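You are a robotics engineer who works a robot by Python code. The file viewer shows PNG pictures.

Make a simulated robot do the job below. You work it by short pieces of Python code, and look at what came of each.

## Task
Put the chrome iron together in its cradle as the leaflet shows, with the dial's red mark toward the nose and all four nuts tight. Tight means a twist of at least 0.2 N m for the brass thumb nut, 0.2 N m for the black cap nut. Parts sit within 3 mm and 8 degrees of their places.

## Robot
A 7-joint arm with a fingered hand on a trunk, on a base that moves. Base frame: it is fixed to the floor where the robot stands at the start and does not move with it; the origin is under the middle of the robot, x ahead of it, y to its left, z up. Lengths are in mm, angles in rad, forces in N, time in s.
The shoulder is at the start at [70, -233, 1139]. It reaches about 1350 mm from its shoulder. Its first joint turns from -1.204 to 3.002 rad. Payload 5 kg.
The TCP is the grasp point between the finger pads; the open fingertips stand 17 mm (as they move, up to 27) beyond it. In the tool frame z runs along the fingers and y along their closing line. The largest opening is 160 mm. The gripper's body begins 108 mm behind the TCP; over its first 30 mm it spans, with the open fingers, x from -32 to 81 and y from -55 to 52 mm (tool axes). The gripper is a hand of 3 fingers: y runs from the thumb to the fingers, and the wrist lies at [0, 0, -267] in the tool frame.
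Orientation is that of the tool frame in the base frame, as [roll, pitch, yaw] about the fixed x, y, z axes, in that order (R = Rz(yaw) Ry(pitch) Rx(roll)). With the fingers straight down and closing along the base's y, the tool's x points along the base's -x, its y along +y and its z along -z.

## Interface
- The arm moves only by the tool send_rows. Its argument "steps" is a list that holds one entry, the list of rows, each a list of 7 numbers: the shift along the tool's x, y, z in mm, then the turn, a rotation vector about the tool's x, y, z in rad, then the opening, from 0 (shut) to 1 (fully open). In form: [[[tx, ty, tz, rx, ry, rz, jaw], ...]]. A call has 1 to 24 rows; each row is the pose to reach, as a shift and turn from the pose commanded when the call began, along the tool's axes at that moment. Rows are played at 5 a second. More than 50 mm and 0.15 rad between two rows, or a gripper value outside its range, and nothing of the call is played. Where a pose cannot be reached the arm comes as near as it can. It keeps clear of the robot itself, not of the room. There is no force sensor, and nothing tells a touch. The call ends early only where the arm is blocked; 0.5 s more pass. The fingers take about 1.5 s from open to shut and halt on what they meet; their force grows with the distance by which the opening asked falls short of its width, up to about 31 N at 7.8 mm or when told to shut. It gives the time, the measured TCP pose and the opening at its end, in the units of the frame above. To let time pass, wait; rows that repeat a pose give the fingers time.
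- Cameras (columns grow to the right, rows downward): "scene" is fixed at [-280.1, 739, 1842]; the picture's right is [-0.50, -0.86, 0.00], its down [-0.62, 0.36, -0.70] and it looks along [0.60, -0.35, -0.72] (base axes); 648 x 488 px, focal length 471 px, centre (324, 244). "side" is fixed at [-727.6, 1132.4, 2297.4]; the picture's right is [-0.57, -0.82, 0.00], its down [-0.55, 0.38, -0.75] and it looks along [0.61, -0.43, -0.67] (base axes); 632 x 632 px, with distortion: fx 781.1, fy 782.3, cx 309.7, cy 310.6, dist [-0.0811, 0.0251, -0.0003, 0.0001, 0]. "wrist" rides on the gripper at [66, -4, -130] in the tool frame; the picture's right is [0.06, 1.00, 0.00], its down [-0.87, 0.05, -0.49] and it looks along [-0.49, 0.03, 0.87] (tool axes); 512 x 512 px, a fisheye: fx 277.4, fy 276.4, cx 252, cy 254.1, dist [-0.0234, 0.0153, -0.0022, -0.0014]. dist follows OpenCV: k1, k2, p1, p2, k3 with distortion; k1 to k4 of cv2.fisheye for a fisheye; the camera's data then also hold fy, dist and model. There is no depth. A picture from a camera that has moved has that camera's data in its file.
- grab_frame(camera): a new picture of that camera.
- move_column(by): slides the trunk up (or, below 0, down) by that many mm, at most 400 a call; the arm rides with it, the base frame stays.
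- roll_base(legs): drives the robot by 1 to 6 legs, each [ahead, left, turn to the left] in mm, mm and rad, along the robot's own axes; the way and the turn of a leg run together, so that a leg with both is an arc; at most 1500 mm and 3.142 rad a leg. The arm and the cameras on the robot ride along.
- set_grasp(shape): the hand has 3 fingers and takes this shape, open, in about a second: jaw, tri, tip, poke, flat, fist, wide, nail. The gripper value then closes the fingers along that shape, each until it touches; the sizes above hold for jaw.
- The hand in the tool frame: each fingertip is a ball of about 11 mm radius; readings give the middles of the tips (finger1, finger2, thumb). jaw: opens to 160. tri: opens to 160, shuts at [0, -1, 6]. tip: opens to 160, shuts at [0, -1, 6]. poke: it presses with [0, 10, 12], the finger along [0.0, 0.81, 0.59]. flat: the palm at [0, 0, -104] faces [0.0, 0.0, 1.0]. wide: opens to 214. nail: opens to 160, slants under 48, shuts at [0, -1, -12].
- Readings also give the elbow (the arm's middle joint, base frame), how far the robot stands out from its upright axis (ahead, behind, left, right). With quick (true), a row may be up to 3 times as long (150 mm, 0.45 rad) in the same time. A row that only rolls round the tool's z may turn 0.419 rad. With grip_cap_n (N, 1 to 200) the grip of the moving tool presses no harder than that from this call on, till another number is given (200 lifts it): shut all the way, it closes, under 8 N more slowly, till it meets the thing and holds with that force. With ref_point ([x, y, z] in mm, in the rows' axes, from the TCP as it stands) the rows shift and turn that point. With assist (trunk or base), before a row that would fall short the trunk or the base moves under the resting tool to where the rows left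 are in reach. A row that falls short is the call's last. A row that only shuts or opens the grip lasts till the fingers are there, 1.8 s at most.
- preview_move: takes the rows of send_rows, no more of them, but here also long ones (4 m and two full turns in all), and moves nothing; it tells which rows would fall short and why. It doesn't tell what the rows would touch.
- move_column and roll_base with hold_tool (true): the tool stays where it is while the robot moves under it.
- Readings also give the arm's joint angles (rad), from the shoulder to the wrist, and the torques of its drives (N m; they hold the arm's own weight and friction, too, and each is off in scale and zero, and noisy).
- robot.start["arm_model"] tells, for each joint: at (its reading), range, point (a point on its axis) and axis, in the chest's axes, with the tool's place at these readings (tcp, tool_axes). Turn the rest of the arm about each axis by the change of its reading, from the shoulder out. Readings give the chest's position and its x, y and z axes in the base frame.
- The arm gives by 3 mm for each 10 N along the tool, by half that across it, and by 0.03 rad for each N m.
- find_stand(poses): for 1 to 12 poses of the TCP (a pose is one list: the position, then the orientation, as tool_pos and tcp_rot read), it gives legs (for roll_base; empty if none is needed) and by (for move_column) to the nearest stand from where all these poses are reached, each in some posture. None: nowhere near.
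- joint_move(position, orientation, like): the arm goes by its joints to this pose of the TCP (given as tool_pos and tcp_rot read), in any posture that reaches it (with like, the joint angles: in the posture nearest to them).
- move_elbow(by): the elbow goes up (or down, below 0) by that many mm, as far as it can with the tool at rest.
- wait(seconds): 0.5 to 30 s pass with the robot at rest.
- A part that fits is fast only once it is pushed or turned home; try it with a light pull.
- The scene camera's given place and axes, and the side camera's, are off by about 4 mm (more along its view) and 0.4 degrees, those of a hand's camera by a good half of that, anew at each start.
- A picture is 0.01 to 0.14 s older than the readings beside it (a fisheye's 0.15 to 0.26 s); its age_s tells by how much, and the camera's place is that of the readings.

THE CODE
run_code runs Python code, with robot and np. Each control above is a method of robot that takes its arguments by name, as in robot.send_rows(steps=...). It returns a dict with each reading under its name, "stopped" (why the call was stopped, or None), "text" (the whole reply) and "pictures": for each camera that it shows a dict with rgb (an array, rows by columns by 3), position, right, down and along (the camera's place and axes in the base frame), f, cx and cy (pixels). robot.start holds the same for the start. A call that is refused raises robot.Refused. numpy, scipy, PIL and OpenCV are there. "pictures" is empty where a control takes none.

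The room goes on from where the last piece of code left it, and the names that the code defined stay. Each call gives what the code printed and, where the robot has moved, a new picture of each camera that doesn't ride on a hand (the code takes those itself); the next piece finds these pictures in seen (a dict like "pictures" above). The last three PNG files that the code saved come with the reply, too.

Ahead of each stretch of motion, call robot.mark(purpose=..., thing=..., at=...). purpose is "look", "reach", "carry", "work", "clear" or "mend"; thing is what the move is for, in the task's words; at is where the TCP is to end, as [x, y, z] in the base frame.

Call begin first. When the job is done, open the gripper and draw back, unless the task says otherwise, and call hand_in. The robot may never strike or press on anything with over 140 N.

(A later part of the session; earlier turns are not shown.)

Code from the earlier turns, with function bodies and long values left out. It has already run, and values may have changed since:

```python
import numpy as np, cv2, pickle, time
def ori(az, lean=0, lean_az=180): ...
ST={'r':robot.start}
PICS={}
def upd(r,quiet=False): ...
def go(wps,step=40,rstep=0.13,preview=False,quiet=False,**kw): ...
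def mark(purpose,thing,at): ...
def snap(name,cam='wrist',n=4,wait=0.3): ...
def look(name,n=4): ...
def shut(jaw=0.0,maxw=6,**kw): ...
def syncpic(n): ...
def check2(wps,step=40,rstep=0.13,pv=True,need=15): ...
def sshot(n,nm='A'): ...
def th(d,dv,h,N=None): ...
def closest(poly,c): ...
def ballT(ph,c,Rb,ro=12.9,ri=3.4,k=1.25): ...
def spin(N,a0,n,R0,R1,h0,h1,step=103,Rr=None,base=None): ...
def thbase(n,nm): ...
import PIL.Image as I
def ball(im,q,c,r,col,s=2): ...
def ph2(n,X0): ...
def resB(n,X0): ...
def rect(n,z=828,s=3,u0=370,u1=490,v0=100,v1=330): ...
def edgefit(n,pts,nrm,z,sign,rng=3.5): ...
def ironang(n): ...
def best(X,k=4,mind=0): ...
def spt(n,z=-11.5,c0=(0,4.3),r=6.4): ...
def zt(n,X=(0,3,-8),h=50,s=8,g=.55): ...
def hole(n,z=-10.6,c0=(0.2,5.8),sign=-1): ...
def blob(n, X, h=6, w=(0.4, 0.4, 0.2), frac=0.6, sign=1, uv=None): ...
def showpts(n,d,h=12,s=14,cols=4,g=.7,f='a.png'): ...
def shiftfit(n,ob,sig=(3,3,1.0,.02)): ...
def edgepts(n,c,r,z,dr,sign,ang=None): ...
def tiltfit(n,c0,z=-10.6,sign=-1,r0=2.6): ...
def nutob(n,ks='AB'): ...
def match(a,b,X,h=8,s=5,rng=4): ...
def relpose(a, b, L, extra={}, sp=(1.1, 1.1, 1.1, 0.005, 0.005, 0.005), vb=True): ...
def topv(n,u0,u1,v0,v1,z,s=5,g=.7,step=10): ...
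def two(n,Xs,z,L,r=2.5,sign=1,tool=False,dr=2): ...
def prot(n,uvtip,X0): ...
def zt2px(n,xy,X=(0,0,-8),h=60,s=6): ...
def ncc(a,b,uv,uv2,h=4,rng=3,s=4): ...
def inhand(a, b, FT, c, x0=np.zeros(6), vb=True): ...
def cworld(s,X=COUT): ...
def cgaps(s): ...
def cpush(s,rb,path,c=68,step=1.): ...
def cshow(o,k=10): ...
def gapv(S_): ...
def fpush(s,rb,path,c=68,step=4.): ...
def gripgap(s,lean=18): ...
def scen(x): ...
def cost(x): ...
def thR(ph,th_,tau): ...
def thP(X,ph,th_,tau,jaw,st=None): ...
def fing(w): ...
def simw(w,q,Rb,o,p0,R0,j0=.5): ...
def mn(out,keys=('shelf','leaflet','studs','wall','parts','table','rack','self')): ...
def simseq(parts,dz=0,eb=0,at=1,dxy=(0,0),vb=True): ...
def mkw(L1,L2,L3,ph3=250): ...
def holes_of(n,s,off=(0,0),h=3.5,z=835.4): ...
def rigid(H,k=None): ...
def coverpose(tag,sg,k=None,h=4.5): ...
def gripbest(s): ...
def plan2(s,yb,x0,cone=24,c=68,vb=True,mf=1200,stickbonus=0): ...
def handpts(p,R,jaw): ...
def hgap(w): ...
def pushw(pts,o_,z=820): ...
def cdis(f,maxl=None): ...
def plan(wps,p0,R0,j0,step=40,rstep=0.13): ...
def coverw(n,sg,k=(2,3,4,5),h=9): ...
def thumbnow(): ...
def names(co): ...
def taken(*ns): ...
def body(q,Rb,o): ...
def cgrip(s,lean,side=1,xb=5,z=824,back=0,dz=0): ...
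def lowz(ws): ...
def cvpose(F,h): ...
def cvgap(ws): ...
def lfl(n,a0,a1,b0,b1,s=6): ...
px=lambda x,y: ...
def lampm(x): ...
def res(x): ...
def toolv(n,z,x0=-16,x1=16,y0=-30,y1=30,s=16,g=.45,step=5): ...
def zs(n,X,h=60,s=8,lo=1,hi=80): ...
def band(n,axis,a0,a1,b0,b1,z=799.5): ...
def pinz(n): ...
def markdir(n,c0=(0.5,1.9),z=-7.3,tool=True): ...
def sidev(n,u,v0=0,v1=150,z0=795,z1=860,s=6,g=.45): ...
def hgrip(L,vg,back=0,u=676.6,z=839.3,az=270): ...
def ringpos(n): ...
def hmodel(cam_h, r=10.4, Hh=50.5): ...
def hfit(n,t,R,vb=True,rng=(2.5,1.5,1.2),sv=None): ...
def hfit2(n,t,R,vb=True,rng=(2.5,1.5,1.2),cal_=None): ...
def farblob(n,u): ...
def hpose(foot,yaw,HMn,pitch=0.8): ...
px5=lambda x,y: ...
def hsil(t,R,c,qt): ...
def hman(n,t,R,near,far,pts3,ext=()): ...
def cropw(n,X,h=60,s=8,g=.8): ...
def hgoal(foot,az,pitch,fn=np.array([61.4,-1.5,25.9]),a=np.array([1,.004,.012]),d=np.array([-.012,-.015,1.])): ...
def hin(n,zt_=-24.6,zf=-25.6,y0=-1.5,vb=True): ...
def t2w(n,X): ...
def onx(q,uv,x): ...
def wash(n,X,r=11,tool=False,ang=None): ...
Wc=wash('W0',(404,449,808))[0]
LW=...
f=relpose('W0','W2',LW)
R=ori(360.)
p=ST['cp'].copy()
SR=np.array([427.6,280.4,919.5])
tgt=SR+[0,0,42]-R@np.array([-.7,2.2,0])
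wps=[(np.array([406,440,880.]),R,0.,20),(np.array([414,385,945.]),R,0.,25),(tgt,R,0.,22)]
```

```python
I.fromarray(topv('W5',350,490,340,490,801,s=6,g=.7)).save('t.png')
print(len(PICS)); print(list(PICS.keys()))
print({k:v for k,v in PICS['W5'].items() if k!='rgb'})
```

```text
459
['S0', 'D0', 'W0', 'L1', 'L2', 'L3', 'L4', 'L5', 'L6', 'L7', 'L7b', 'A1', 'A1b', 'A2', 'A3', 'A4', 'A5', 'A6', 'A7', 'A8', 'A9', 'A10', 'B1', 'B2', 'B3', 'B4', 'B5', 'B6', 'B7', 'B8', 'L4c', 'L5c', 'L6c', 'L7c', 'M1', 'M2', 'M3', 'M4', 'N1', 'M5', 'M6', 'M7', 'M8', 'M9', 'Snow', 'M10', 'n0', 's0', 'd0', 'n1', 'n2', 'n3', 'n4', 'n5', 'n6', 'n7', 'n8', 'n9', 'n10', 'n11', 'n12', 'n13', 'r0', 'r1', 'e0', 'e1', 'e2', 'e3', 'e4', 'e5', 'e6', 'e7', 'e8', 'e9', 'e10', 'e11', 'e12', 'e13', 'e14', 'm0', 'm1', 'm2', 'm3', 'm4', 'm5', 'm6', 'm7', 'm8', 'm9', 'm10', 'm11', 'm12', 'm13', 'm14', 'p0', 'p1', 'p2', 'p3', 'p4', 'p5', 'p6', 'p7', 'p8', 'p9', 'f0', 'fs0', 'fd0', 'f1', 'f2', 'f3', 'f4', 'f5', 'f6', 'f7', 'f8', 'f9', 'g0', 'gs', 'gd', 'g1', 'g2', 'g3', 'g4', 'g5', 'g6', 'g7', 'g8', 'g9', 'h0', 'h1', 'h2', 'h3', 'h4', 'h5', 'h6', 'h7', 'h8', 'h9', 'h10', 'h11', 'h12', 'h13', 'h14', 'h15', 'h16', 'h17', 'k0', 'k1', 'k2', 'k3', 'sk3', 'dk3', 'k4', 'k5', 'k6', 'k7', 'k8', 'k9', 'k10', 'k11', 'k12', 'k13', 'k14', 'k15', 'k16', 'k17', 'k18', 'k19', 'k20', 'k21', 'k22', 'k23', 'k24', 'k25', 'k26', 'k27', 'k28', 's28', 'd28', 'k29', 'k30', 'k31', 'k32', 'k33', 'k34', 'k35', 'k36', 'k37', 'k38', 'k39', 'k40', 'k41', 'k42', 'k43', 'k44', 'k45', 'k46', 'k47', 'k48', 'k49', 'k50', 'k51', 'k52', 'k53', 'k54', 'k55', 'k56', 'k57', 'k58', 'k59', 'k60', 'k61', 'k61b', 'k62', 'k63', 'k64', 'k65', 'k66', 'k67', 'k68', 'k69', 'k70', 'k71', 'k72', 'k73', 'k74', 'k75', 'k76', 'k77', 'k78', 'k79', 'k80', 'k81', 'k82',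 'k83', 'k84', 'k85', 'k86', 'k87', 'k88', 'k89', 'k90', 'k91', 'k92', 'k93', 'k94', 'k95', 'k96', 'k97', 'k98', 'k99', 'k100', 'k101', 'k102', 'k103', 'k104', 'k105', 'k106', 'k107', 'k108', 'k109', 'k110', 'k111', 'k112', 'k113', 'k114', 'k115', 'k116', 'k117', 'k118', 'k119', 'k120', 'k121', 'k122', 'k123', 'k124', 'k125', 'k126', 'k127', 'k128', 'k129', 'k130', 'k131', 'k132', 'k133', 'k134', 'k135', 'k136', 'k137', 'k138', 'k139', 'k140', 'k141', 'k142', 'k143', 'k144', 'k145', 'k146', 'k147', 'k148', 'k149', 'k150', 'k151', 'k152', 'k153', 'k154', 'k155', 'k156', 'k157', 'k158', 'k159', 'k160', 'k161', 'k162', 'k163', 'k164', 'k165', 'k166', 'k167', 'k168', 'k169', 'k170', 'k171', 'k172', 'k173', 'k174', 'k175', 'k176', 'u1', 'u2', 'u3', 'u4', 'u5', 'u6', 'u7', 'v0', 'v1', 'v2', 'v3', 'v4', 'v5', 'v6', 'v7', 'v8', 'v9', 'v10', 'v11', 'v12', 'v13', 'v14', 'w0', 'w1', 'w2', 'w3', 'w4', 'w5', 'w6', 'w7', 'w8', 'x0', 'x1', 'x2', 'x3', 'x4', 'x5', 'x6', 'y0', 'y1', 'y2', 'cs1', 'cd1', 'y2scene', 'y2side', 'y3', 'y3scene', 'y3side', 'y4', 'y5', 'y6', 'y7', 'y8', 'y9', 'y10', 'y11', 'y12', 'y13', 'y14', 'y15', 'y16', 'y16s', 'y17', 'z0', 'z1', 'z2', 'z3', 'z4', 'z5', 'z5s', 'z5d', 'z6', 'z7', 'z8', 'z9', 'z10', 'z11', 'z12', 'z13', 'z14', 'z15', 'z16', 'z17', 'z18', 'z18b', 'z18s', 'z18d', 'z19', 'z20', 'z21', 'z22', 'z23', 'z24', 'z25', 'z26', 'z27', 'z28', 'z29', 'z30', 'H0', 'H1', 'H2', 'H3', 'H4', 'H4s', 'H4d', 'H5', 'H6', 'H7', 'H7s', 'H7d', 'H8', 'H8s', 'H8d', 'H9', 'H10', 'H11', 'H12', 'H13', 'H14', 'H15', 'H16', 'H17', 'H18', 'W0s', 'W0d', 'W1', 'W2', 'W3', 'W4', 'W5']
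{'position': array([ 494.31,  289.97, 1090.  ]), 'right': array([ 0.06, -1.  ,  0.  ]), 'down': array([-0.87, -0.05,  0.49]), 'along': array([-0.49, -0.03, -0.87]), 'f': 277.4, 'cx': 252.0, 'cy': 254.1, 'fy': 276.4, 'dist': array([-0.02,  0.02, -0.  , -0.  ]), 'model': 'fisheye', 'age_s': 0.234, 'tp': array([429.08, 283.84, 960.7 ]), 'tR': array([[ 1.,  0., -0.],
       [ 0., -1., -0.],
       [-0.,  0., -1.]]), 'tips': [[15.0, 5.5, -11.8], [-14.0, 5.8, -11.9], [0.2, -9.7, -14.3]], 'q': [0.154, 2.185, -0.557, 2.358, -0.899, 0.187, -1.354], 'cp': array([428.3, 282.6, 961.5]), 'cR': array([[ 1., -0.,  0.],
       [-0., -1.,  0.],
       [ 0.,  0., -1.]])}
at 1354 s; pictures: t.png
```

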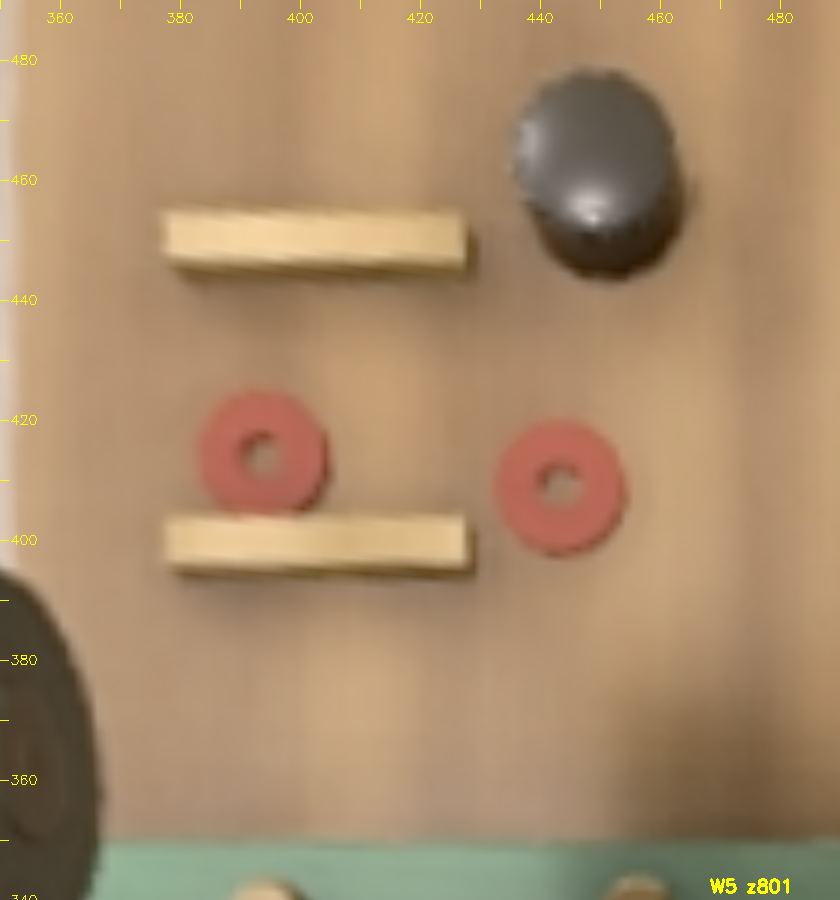

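```python
rowsT=[]
for k,v in PICS.items():
    if 'tips' in v and v.get('model')=='fisheye' and v['tips'] is not None:
        t=np.array(v['tips']); rowsT.append((k,t[0,1],t[0,2],t[2,1],t[2,2]))
import collections
grp=collections.defaultdict(list)
for k,a,b,c,d in rowsT: grp[(int(round(a/12))*12,int(round(b/8))*8)].append(k)
for g in sorted(grp): print(g,len(grp[g]),grp[g][:8])
```

```text
(-12, 0) 3 ['A9', 'A10', 'B1']
(0, -16) 4 ['k41', 'k57', 'v4', 'v5']
(0, -8) 4 ['v2', 'v3', 'v6', 'W5']
(0, 0) 5 ['k65', 'k92', 'k93', 'k94', 'k95']
(0, 8) 3 ['B2', 'B3', 'M2']
(12, -16) 52 ['k1', 'k2', 'k3', 'k4', 'k5', 'k6', 'k7', 'k8']
(12, -8) 29 ['k9', 'k26', 'k27', 'k31', 'k43', 'k45', 'k55', 'k132']
(12, 0) 6 ['k62', 'k64', 'k97', 'k102', 'k113', 'k125']
(12, 8) 41 ['A8', 'k59', 'k60', 'k61', 'k61b', 'k63', 'k66', 'k67']
(24, -16) 21 ['n2', 'k10', 'k11', 'k21', 'k44', 'k46', 'k147', 'v7']
(24, -8) 40 ['W0', 'k0', 'k25', 'k36', 'k39', 'k40', 'k42', 'k49']
(24, 8) 22 ['k88', 'k89', 'k90', 'k96', 'k103', 'k104', 'k105', 'k106']
(36, -16) 7 ['N1', 'x1', 'z13', 'z14', 'z18', 'z18b', 'z29']
(36, -8) 14 ['M10', 'n0', 'n1', 'z10', 'z12', 'z15', 'z16', 'z17']
(36, 0) 2 ['m5', 'z11']
(36, 8) 1 ['k58']
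(48, 0) 1 ['x6']
(48, 8) 28 ['A5', 'M3', 'M9', 'f5', 'f6', 'f7', 'f8', 'f9']
(60, 8) 63 ['A4', 'B5', 'B6', 'M4', 'm0', 'm1', 'm2', 'm3']
(72, 8) 19 ['A1', 'A1b', 'A2', 'A3', 'A6', 'B7', 'B8', 'M1']
(84, 8) 9 ['A7', 'B4', 'M7', 'p3', 'p4', 'p5', 'p6', 'p7']
(96, 0) 8 ['M5', 'n4', 'n7', 'n11', 'e6', 'e7', 'p0', 'p1']
(96, 8) 26 ['L1', 'L2', 'L3', 'L4', 'L5', 'L6', 'L7', 'L7b']
(108, -8) 4 ['e4', 'e8', 'e14', 'm14']
(108, 0) 11 ['M8', 'n13', 'e1', 'e2', 'e3', 'e5', 'e9', 'e10']
(120, -16) 1 ['e0']
(120, -8) 3 ['n3', 'r0', 'r1']
at 1354 s; pictures: none, as the robot has not moved
```

```python
def tipz(n,i,h=32,s=7,g=.4):
    t=np.array(PICS[n]['tips'])[i]; return zt(n,t+[0,0,4],h,s,g)
names=['L3','M1','M3','k58','k88','z10']
top=np.vstack([np.hstack([tipz(n,i) for i in (2,0,1)]) for n in names[:3]])
bot=np.vstack([np.hstack([tipz(n,i) for i in (2,0,1)]) for n in names[3:]])
I.fromarray(top).save('a.png'); I.fromarray(bot).save('b.png')
for n in names: print(n,PICS[n]['tips'])
```

```text
L3 [[14.7, 90.5, 6.0], [-14.9, 89.4, 6.3], [-1.0, -91.8, 4.8]]
M1 [[14.7, 71.5, 6.6], [-14.9, 71.7, 7.2], [0.2, -74.9, 4.6]]
M3 [[14.9, 45.8, 6.8], [-14.9, 49.2, 6.1], [0.1, -51.0, 5.2]]
k58 [[14.4, 40.3, 7.5], [-14.2, 35.8, 5.5], [0.3, -51.1, 4.9]]
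k88 [[15.2, 26.3, 6.2], [-14.6, 27.8, 5.6], [0.2, -27.8, 5.2]]
z10 [[15.4, 35.4, -11.1], [-14.4, 34.3, -10.7], [0.5, -36.1, -13.7]]
at 1354 s; pictures: a.png, b.png
```

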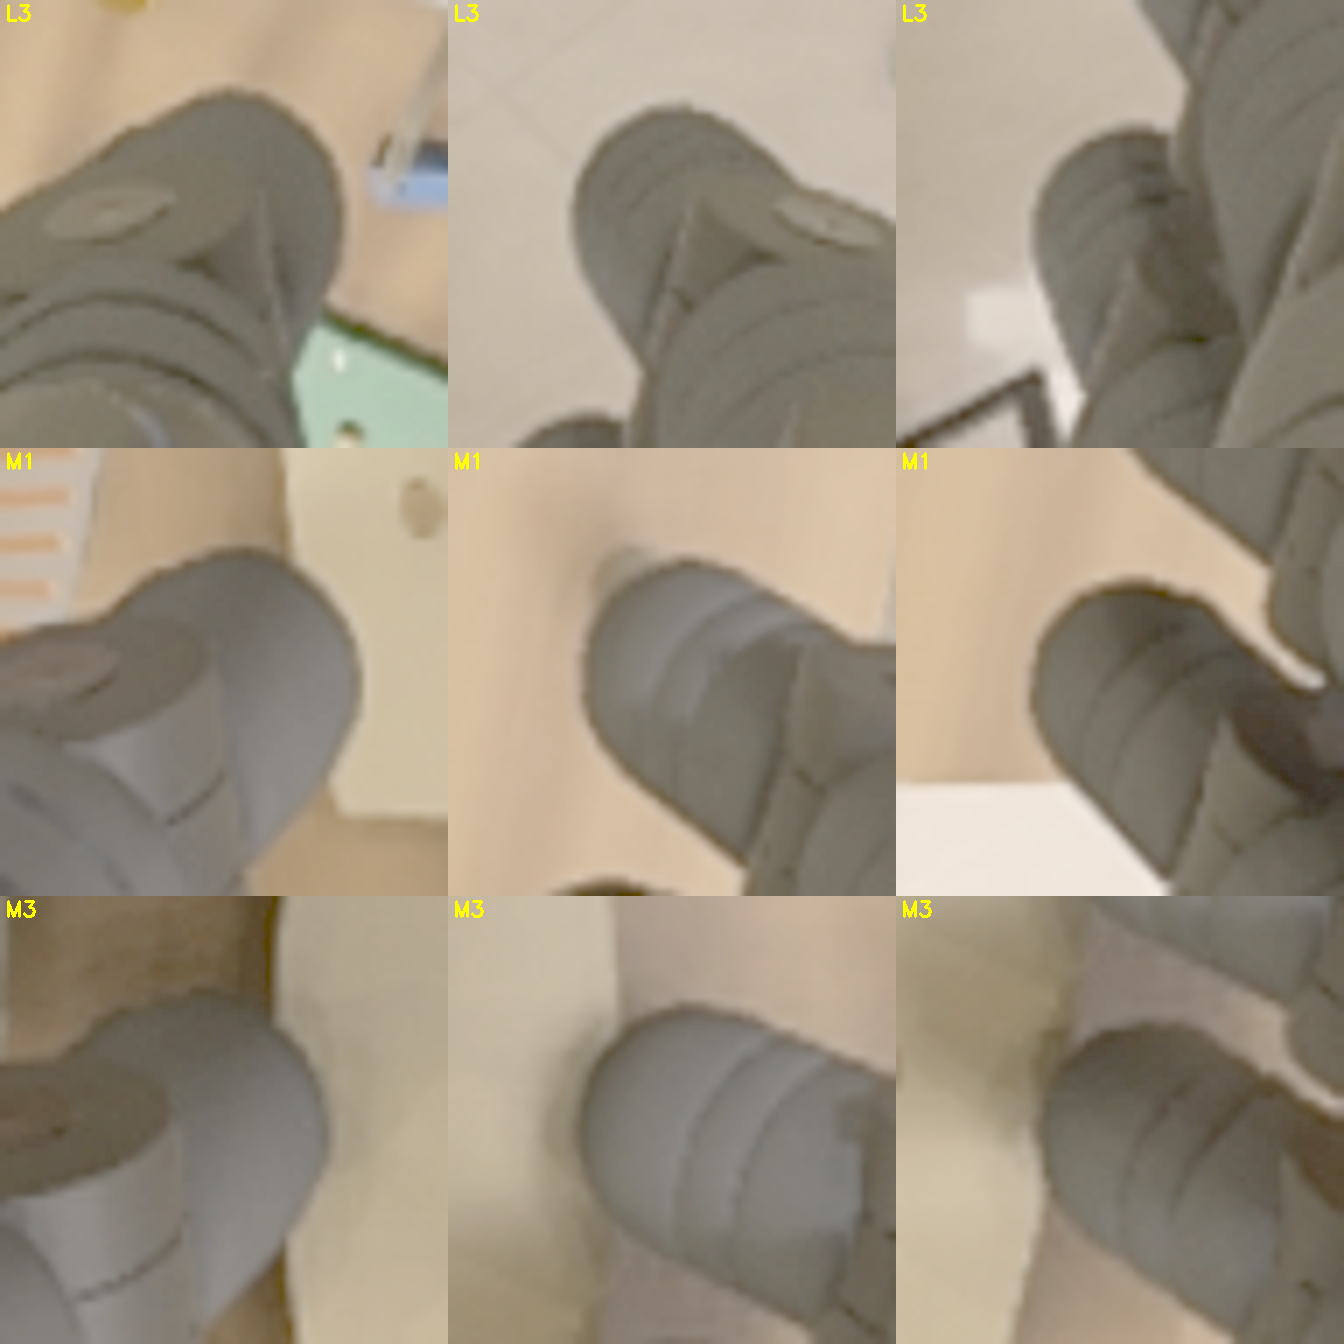

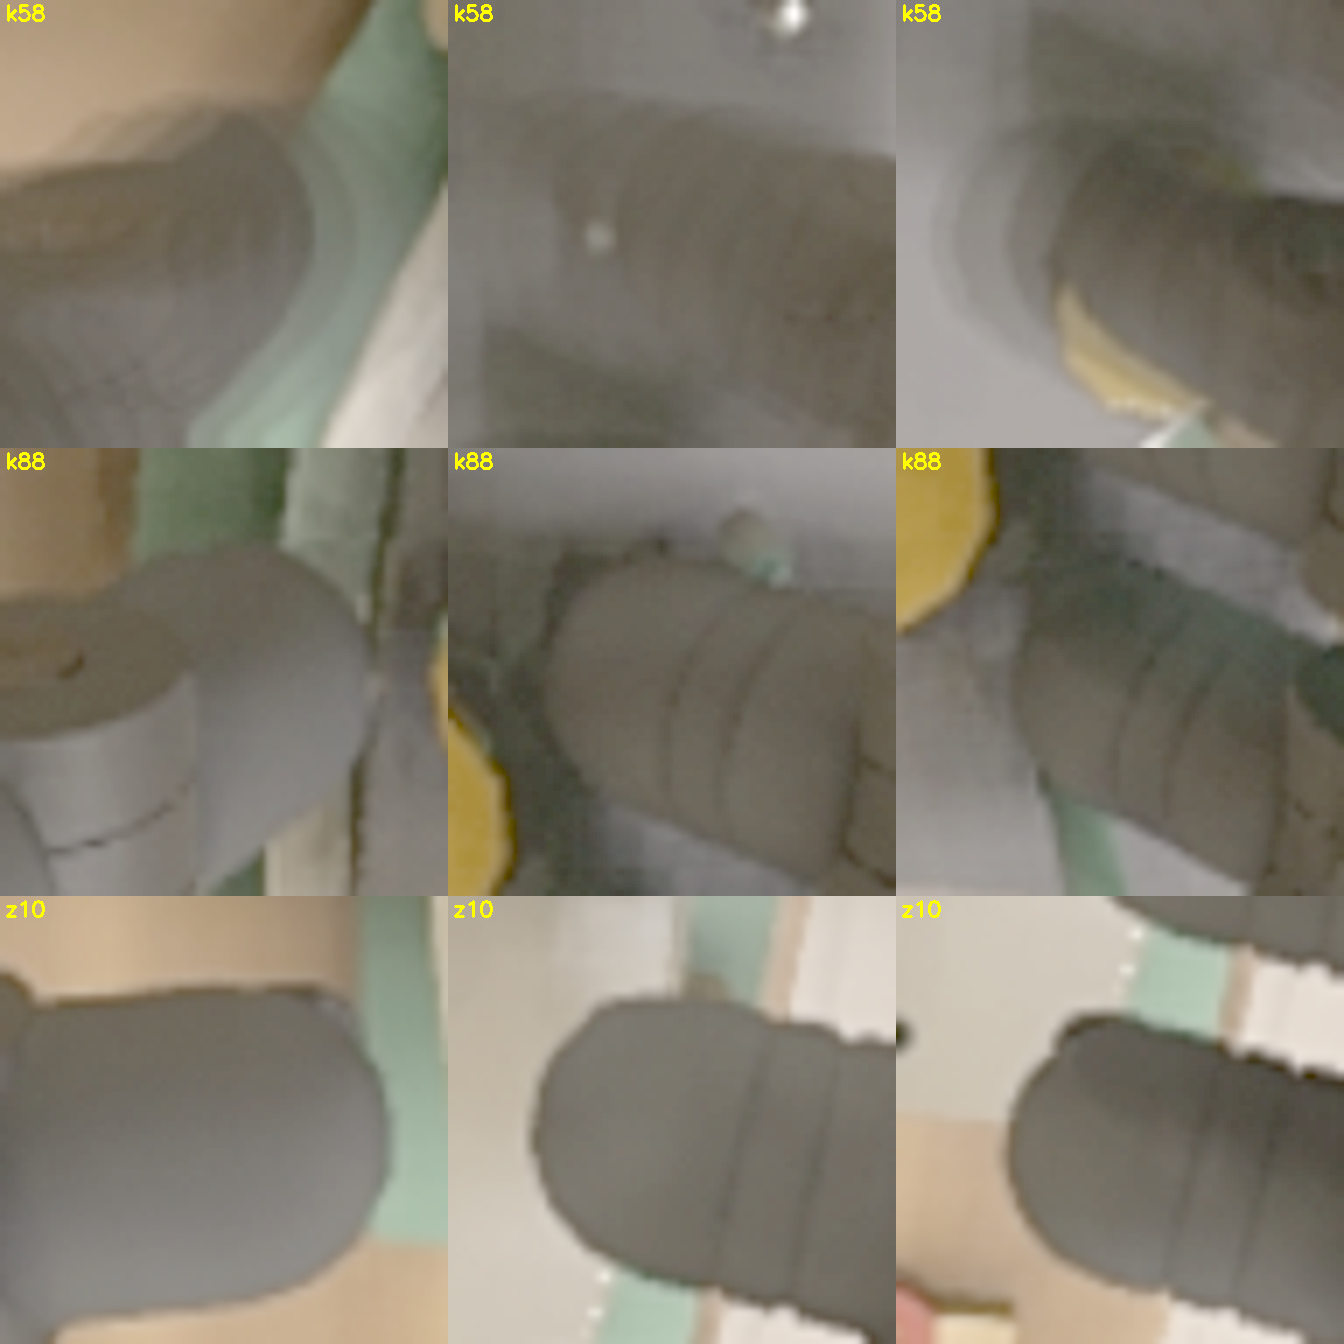

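```python
ims=[]
for n in ('z10','H9','H18','W1'):
    ims.append(toolv(n,-0.5,-32,36,-48,48,s=7,g=.4,step=5)); print(n,PICS[n]['tips'])
I.fromarray(np.vstack([np.hstack(ims[:2]),np.hstack(ims[2:])])).save('a.png')
I.fromarray(np.hstack([toolv('z10',-0.5,-22,12,-44,-14,s=24,g=.4,step=2),toolv('z10',-0.5,-34,0,18,48,s=24,g=.4,step=2)])).save('b.png')
print(robot.start['text'][:3000] if 'text' in robot.start else robot.start.keys())
```

```text
z10 [[15.4, 35.4, -11.1], [-14.4, 34.3, -10.7], [0.5, -36.1, -13.7]]
H9 [[15.2, 34.1, -10.3], [-14.9, 34.4, -11.3], [0.6, -34.6, -13.9]]
H18 [[15.0, 27.8, -12.0], [-14.6, 28.0, -11.3], [-0.1, -29.8, -12.7]]
W1 [[15.1, 22.8, -10.7], [-14.7, 22.9, -11.7], [-0.1, -24.4, -13.2]]
clock: 0.0
tool_pos: [723.1, -571.0, 1173.7]
tcp_rot: [3.141, -0.001, 3.14]
opening: 159.9
shape: jaw
fingertips: [[15.3, 89.3, 7.2], [-14.7, 90.4, 6.9], [-1.0, -91.8, 4.8]]
joint angles: [-0.349, 2.562, 0.18, 1.552, -1.187, 0.908, 0.452]
joint torques: [36.75, 25.84, 10.64, -13.88, 0.0, 0.01, 0.09]
elbow: [263.9, -534.3, 1569.0]
trunk travel left (down, up): [-529.0, 411.0]
robot x, y, heading: [-0.5, 1.3, -0.0]
stands out: [780.0, 280.0, 280.0, 677.0]
chest position: [3.8, -5.7, 1138.6]
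chest axes: [[1.0, 0.0, -0.0035], [0.0, 1.0, 0.0048], [0.0035, -0.0048, 1.0]]
at 1354 s; pictures: a.png, b.png
```

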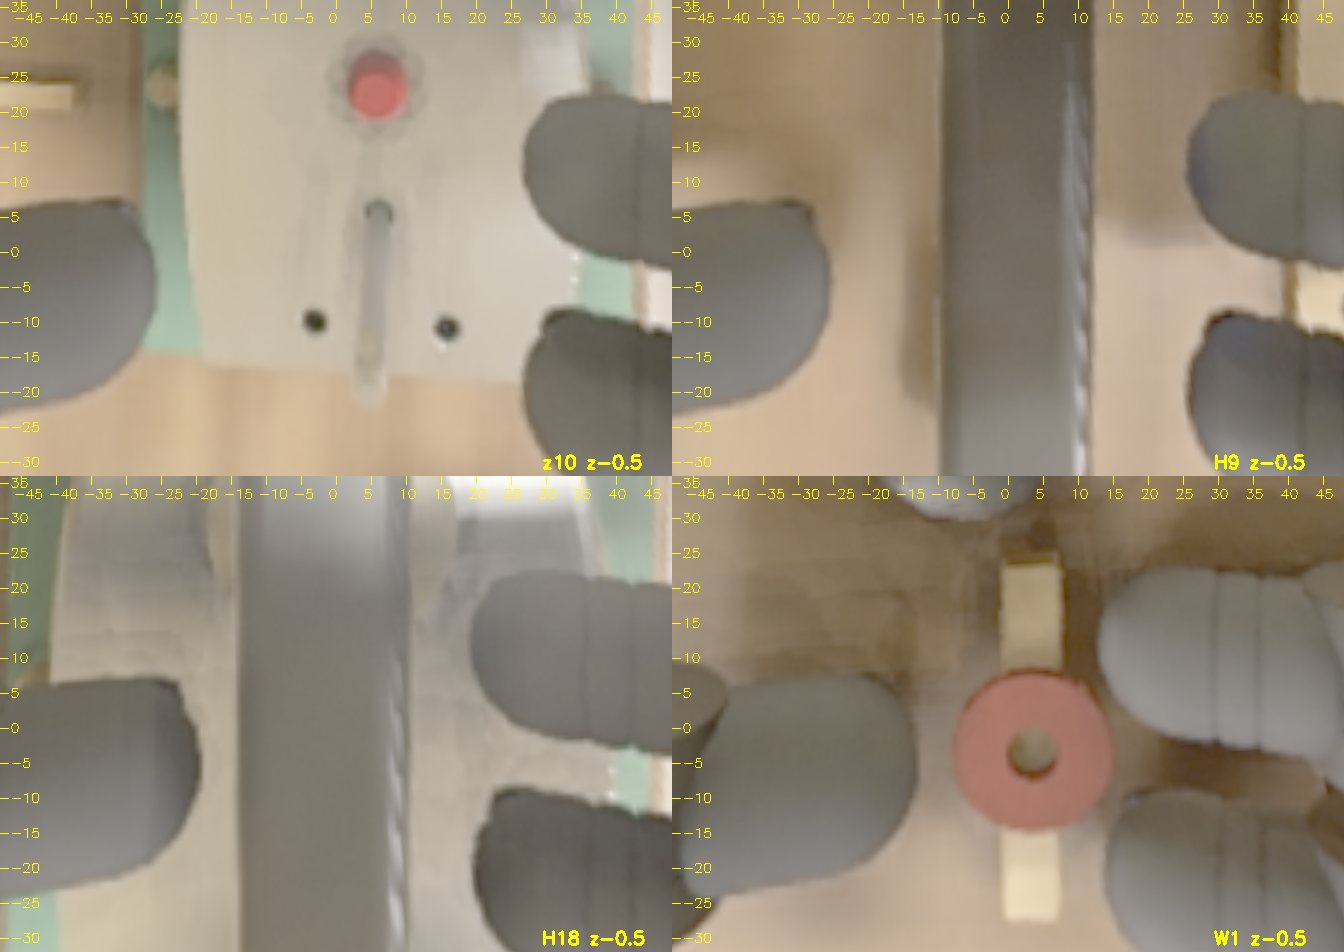

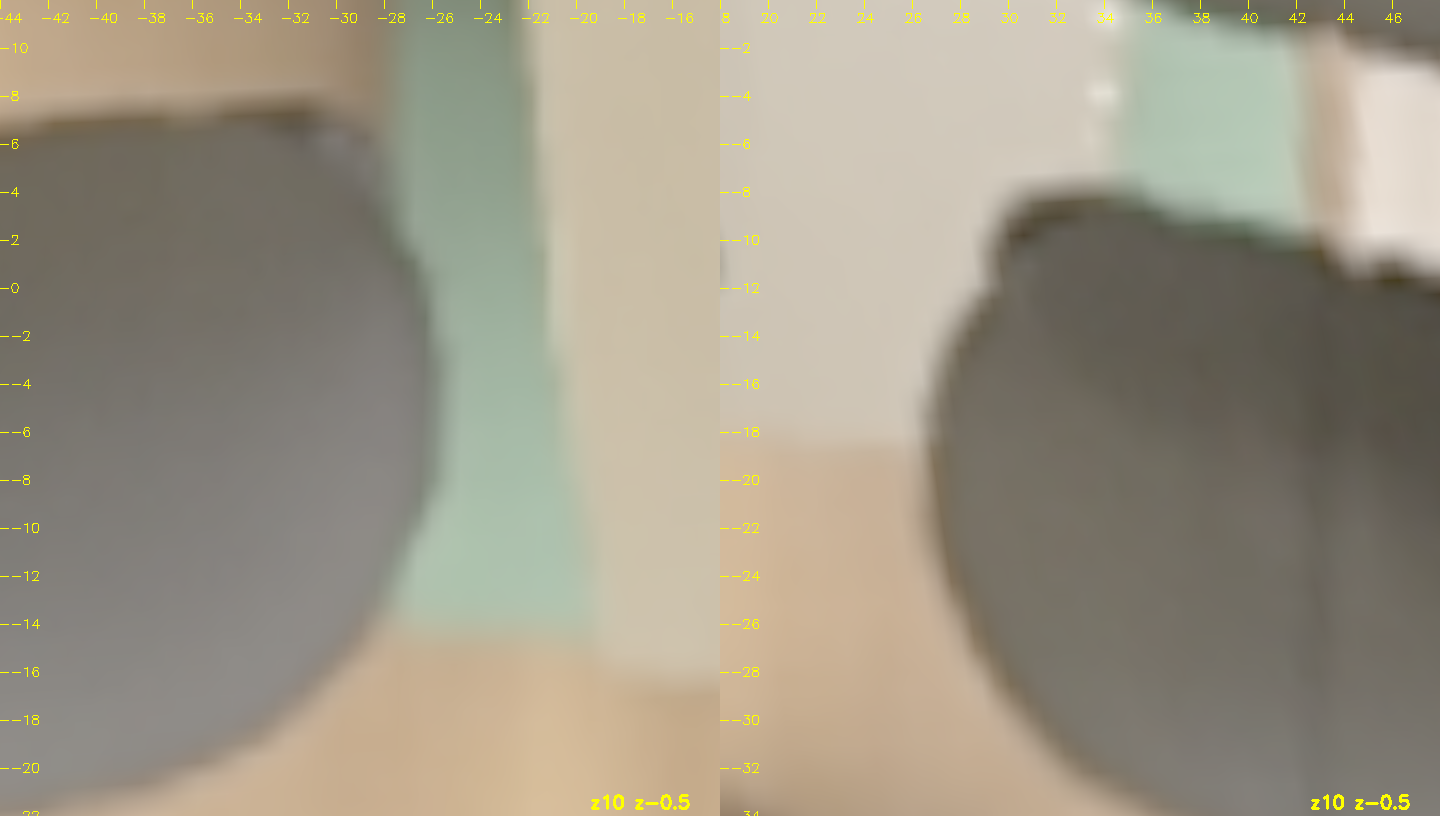

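```python
R=ori(55.); WA=np.array([443.5,409.,801.])
tgt=WA-R@np.array([0,3,0]); tgt[2]=862
p0=ST['cp'].copy()
wps=[(np.array([436,370,945.]),ori(30.),.15,28),(tgt,R,.15,25)]
if check2(wps):
    mark('mend','red washer',[tgt[0],tgt[1],799])
    go(wps); look('W6')
    print(ST['r']['opening'],ST['r']['fingertips'])
    WA=wash('W6',WA)[0]
    I.fromarray(PICS['W6']['rgb'].astype(np.uint8)).resize((1024,1024),I.BICUBIC).save('w.png')
    I.fromarray(topv('W6',360,490,360,490,801,s=7,g=.7)).save('t.png')
```

```text
sim q [-0.45  2.11 -0.08  2.18 -0.83  0.09 -2.19] elb [ 476.   93. 1505.] err 0.0 {'shelf': 41, 'leaflet': 46} margin 0.17 j4
9 rows: every row is in reach
t 1356.8 p [445.06 410.75 861.8 ] az 55.06 z [-0.001, -0.002, -1.0] open 21.6 stop None
   q [-0.452, 2.115, -0.087, 2.182, -0.824, 0.091, -2.194] elb [ 471.   96. 1514.] chest z 1269.2 tq [26.9, 34.26, 12.24, -3.49, -0.13, 0.02, 0.13]
   meas-cmd [ 4.02  0.03 -0.2 ] [-0.11  0.04  0.06]
21.6 [[15.2, 22.8, -10.6], [-14.7, 23.2, -11.0], [-0.1, -23.5, -13.5]]
W6 rim [444.85 410.44 801.  ] 11.07 0.08 hole [444.86 410.59 801.  ] 3.14 0.05
at 1357 s; pictures: scene, side, w.png, t.png
```

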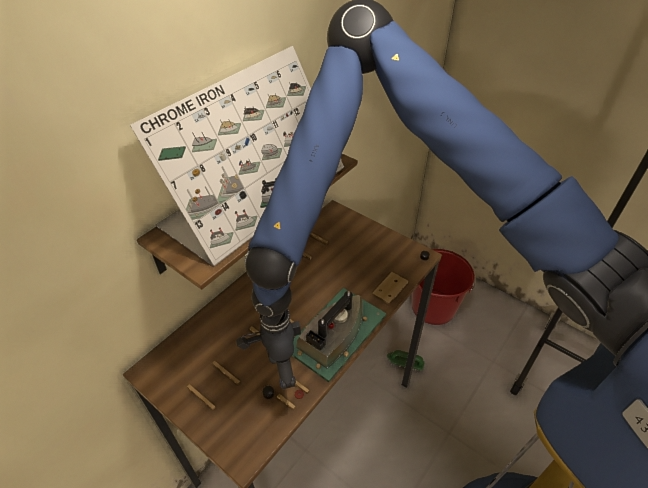

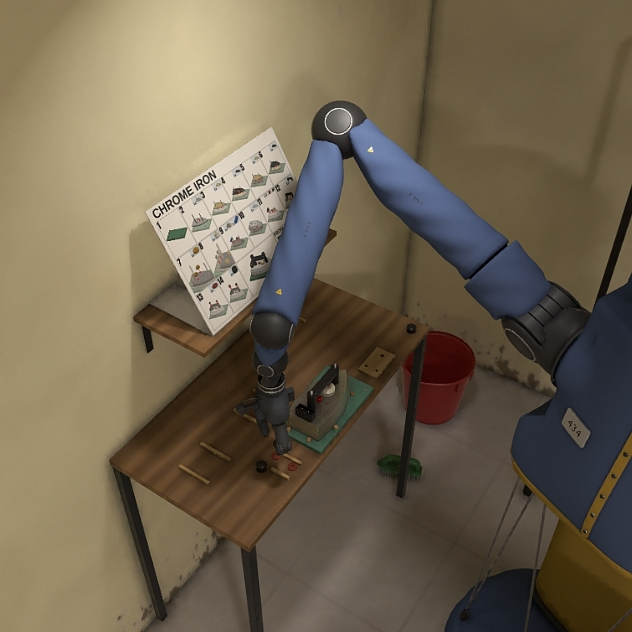

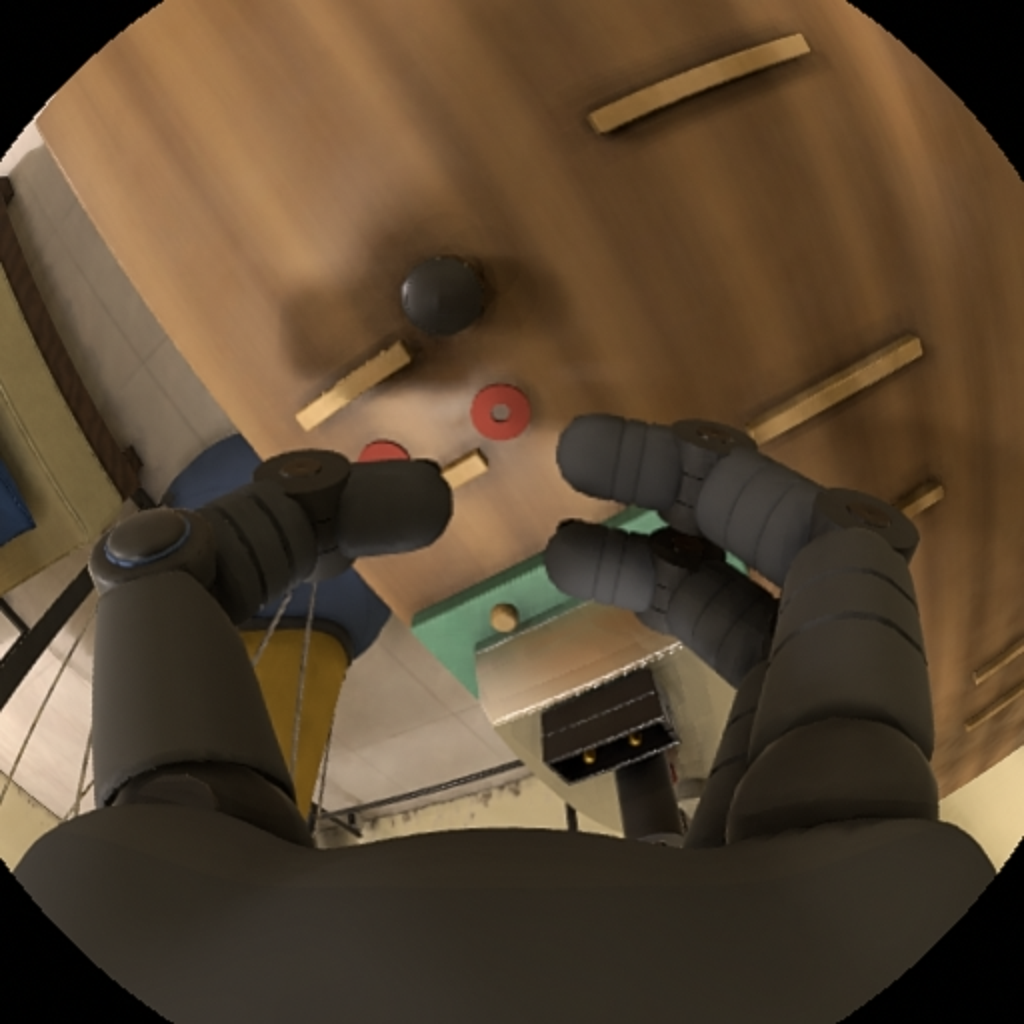

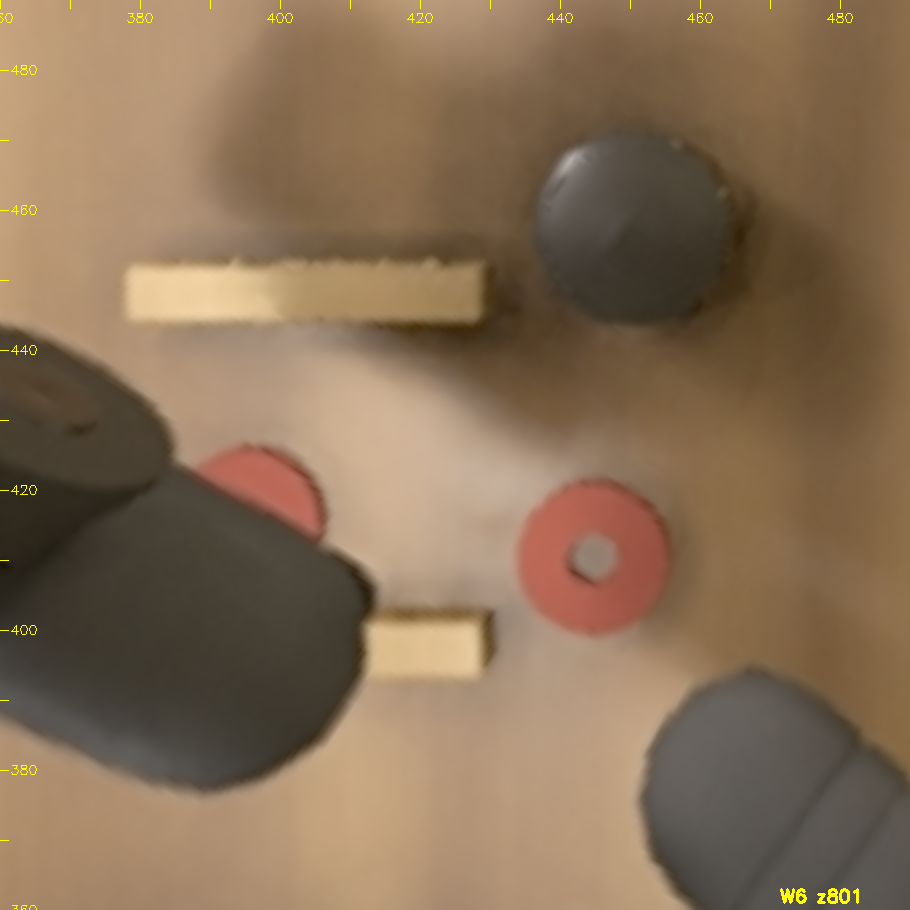

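```python
syncpic('W6')
p=WA-R@np.array([0,3,0]); p[2]=804
go([(p+[0,0,16],R,.15,22),(p,R,.15,8)]); look('W7')
LW2=[(451,458,812,16),(444.85,410.44,801,13),(429,449.3,805.5,6),(380,449.3,805.5,6),(524,485,805,10),(614,485,805,10),(524,353,805,7),(614,353,805,8),(429,399.4,805.5,6)]
f=relpose('W6','W7',LW2); print(f(WA),f([444,410,799.5]))
wash('W7',f(WA),tool=True)
I.fromarray(zt('W7',(0,3,0),70,7)).save('z.png')
```

```text
t 1358.6 p [440.02 411.31 804.2 ] az 55.06 z [0.002, 0.001, -1.0] open 21.6 stop None
   q [-0.607, 2.087, -0.031, 2.155, -0.771, 0.002, -2.201] elb [ 487.  118. 1476.] chest z 1269.3 tq [27.6, 31.68, 11.91, -1.99, 0.14, -0.1, 0.11]
   meas-cmd [-2.37 -0.84  0.2 ] [ 0.07 -0.09  0.06]
dp [ 1.41 -0.27  0.42] [ 0.29 -0.   -0.06] res [[-1.0, 0.1], [0.5, -0.0], [0.2, -0.2], [-0.2, 0.0], [0.1, 0.0]] [0.92, 0.94, 0.97, 0.88, 0.93]
[1.23 3.52 3.52] [0.37 3.08 5.02]
W7 rim [1.11 3.65 3.52] 11.22 0.1 hole [1.01 3.67 3.52] 2.9 0.13
at 1359 s; pictures: scene, side, z.png
```

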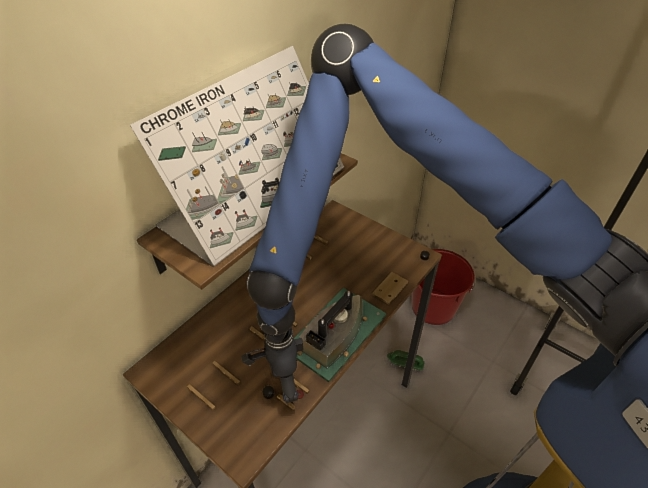

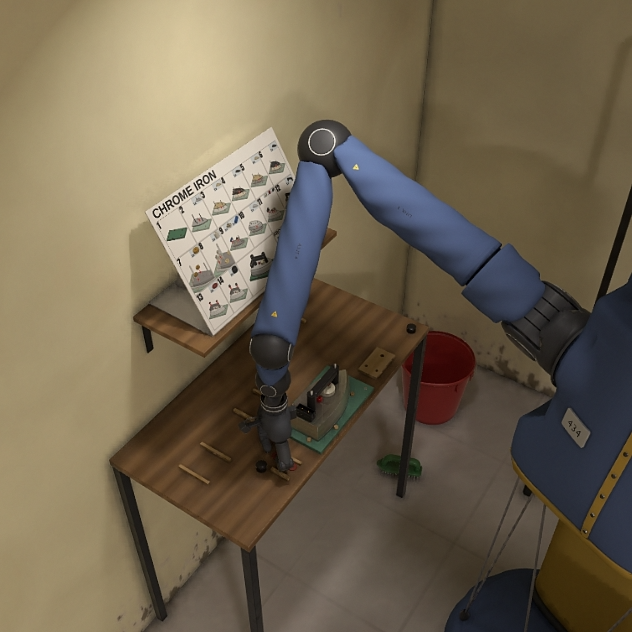

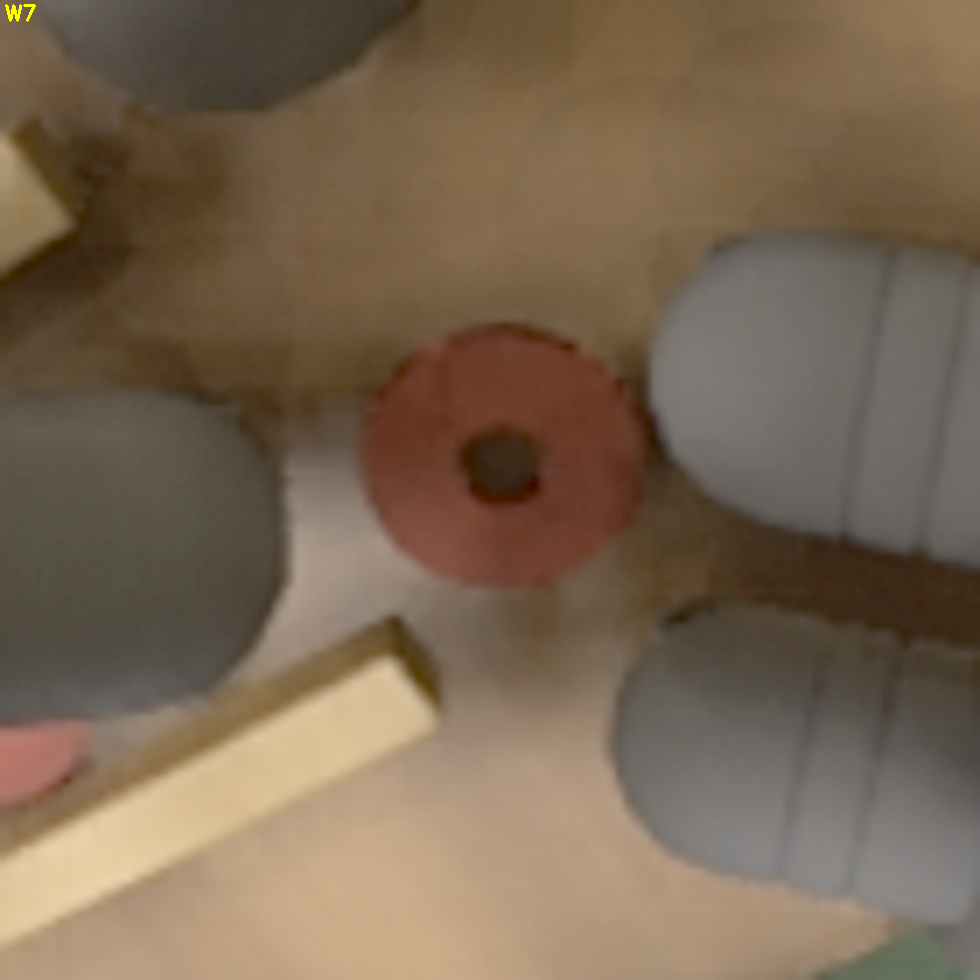

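```python
R=ST['cR']; p=ST['cp']+R@np.array([1.1,.4,0])+[0,0,-6.5]
go([(p,R,.15,4)]); snap('W8',wait=0.); print(ST['r']['fingertips'])
f=relpose('W6','W8',LW2); print(f(WA)); wash('W8',f(WA),tool=True)
shut(0.,grip_cap_n=5); snap('W9',wait=0)
wash('W9',f(WA),tool=True)
I.fromarray(np.hstack([zt('W8',(0,3,-3),55,7),zt('W9',(0,3,-3),55,7)])).save('z.png')
```

```text
t 1359.7 p [441.6  413.17 798.9 ] az 55.18 z [0.001, 0.002, -1.0] open 21.6 stop None
   q [-0.625, 2.086, -0.024, 2.147, -0.764, 0.0, -2.204] elb [ 490.  121. 1471.] chest z 1269.4 tq [26.7, 30.34, 11.89, -2.37, 0.5, -0.32, 0.2]
   meas-cmd [-1.75  0.34  1.4 ] [ 0.11 -0.04  0.18]
[[15.2, 22.8, -10.6], [-14.7, 23.2, -11.0], [0.4, -22.7, -13.1]]
dp [ 1.04 -1.22  1.6 ] [ 0.2  -0.45 -0.15] res [[-0.8, 0.3], [0.3, -0.2], [0.2, -0.1], [0.1, -0.1]] [0.9, 0.9, 0.97, 0.93]
[ 0.03  2.68 -0.49]
W8 rim [-0.22  2.73 -0.49] 11.21 0.13 hole [-0.25  2.55 -0.49] 2.82 0.1
   shut [4.1, 4.6, 4.6] [[14.9, 11.1, -11.3], [-15.8, 12.2, -10.9], [0.7, -18.7, -12.4]] tq [25.64, 29.93, 10.24, -2.14, -0.48, -0.05, 0.15]
W9 rim [ 0.05  0.06 -0.49] 11.33 0.14 hole [ 0.13 -0.31 -0.49] 3.04 0.14
at 1362 s; pictures: scene, side, z.png
```

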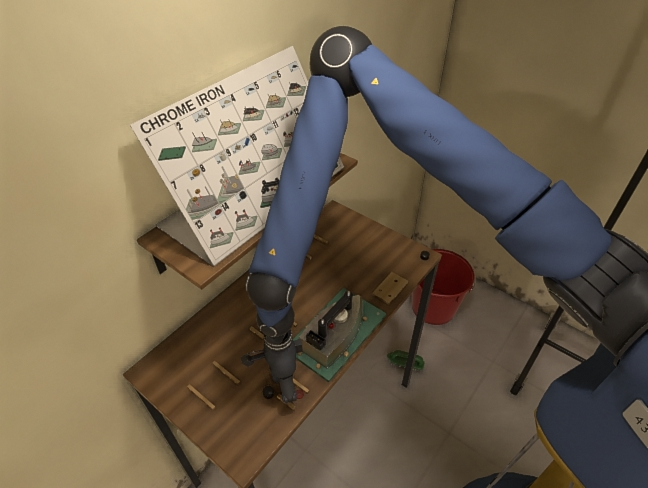

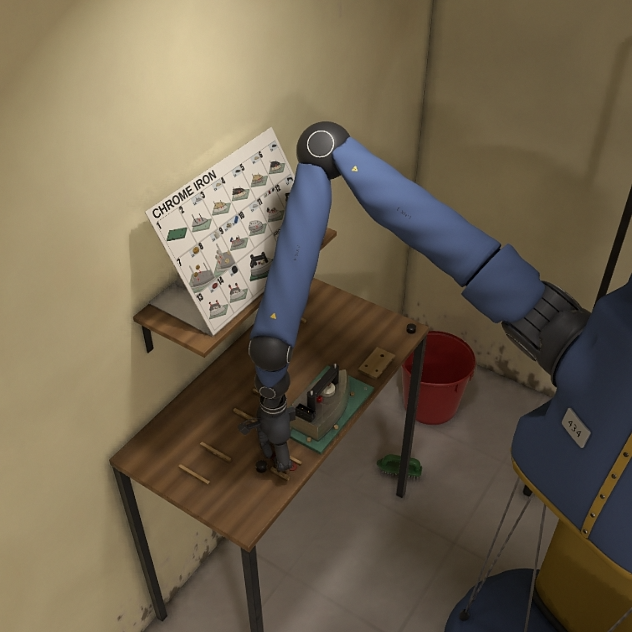

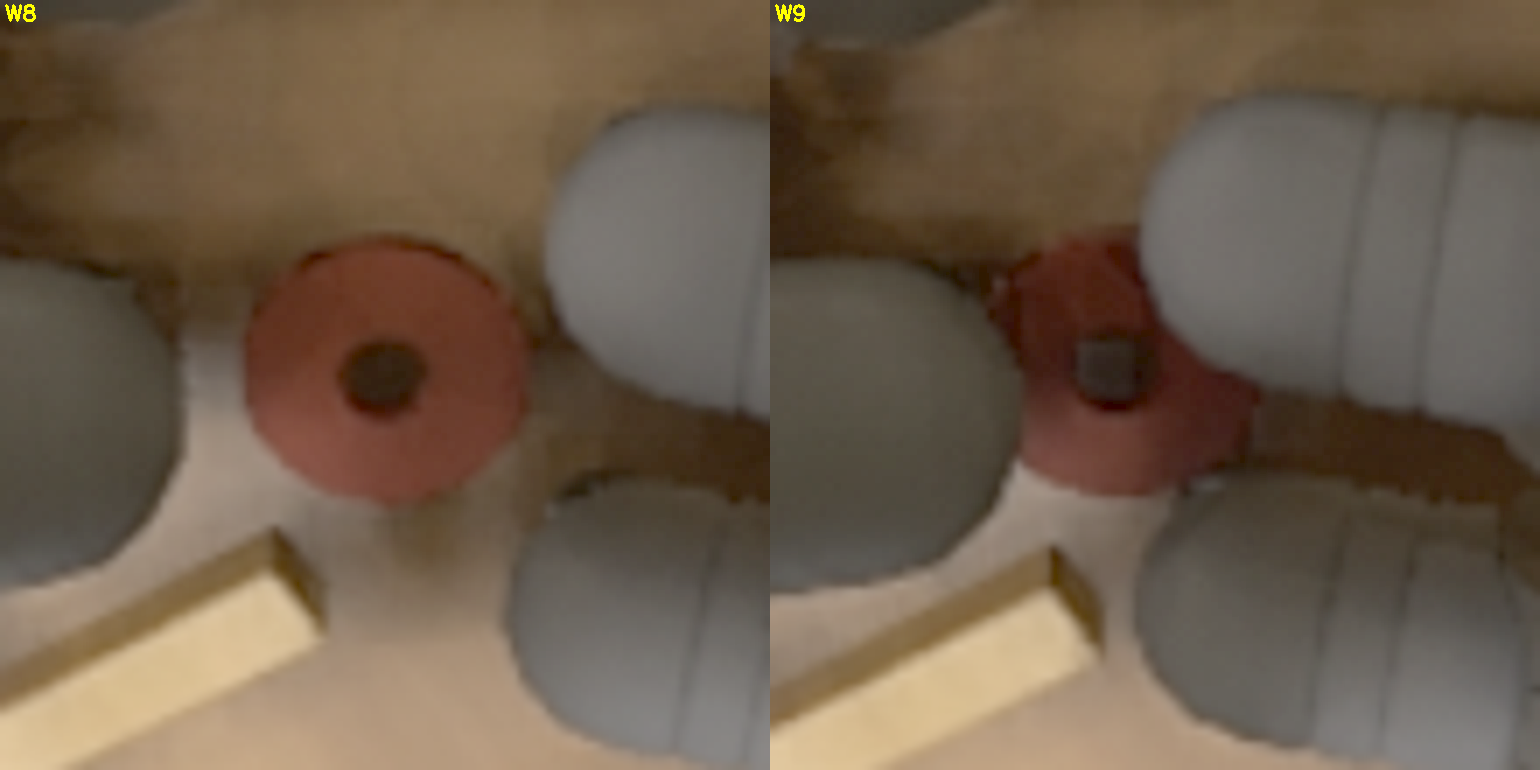

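```python
mark('carry','red washer',[428,280,908])
R=ST['cR']; p=ST['cp'].copy()
go([(p+[0,0,4],R,0.,4),(p+[0,0,14],R,0.,6)]); snap('W10',wait=0); print(ST['r']['opening'],ST['r']['fingertips'])
upd(robot.wait(seconds=1.0),True); snap('W11',wait=0); print(ST['r']['opening'],ST['r']['fingertips'])
for n in ('W10','W11'): wash(n,(0,1,-.5),tool=True)
I.fromarray(np.hstack([zt('W10',(0,3,-3),55,7),zt('W11',(0,3,-3),55,7)])).save('z.png')
```

```text
t 1363.0 p [440.89 413.55 811.4 ] az 55.06 z [0.002, 0.001, -1.0] open 4.1 stop None
   q [-0.595, 2.091, -0.033, 2.155, -0.777, 0.012, -2.199] elb [ 488.  116. 1481.] chest z 1269.2 tq [27.36, 32.52, 11.84, -2.42, -0.03, -0.09, 0.14]
   meas-cmd [-2.46  0.72 -0.1 ] [ 0.07 -0.09  0.06]
4.1 [[14.9, 11.1, -11.3], [-15.8, 12.2, -10.9], [0.7, -18.7, -12.4]]
4.1 [[14.9, 11.1, -11.3], [-15.8, 12.2, -10.9], [0.7, -18.7, -12.4]]
W10 rim [ 0.01 -0.16 -0.5 ] 11.29 0.16 hole [ 0.33 -0.4  -0.5 ] 2.96 0.09
W11 rim [-0.01 -0.24 -0.5 ] 11.21 0.12 hole [ 0.35 -0.29 -0.5 ] 3.0 0.12
at 1364 s; pictures: scene, side, z.png
```

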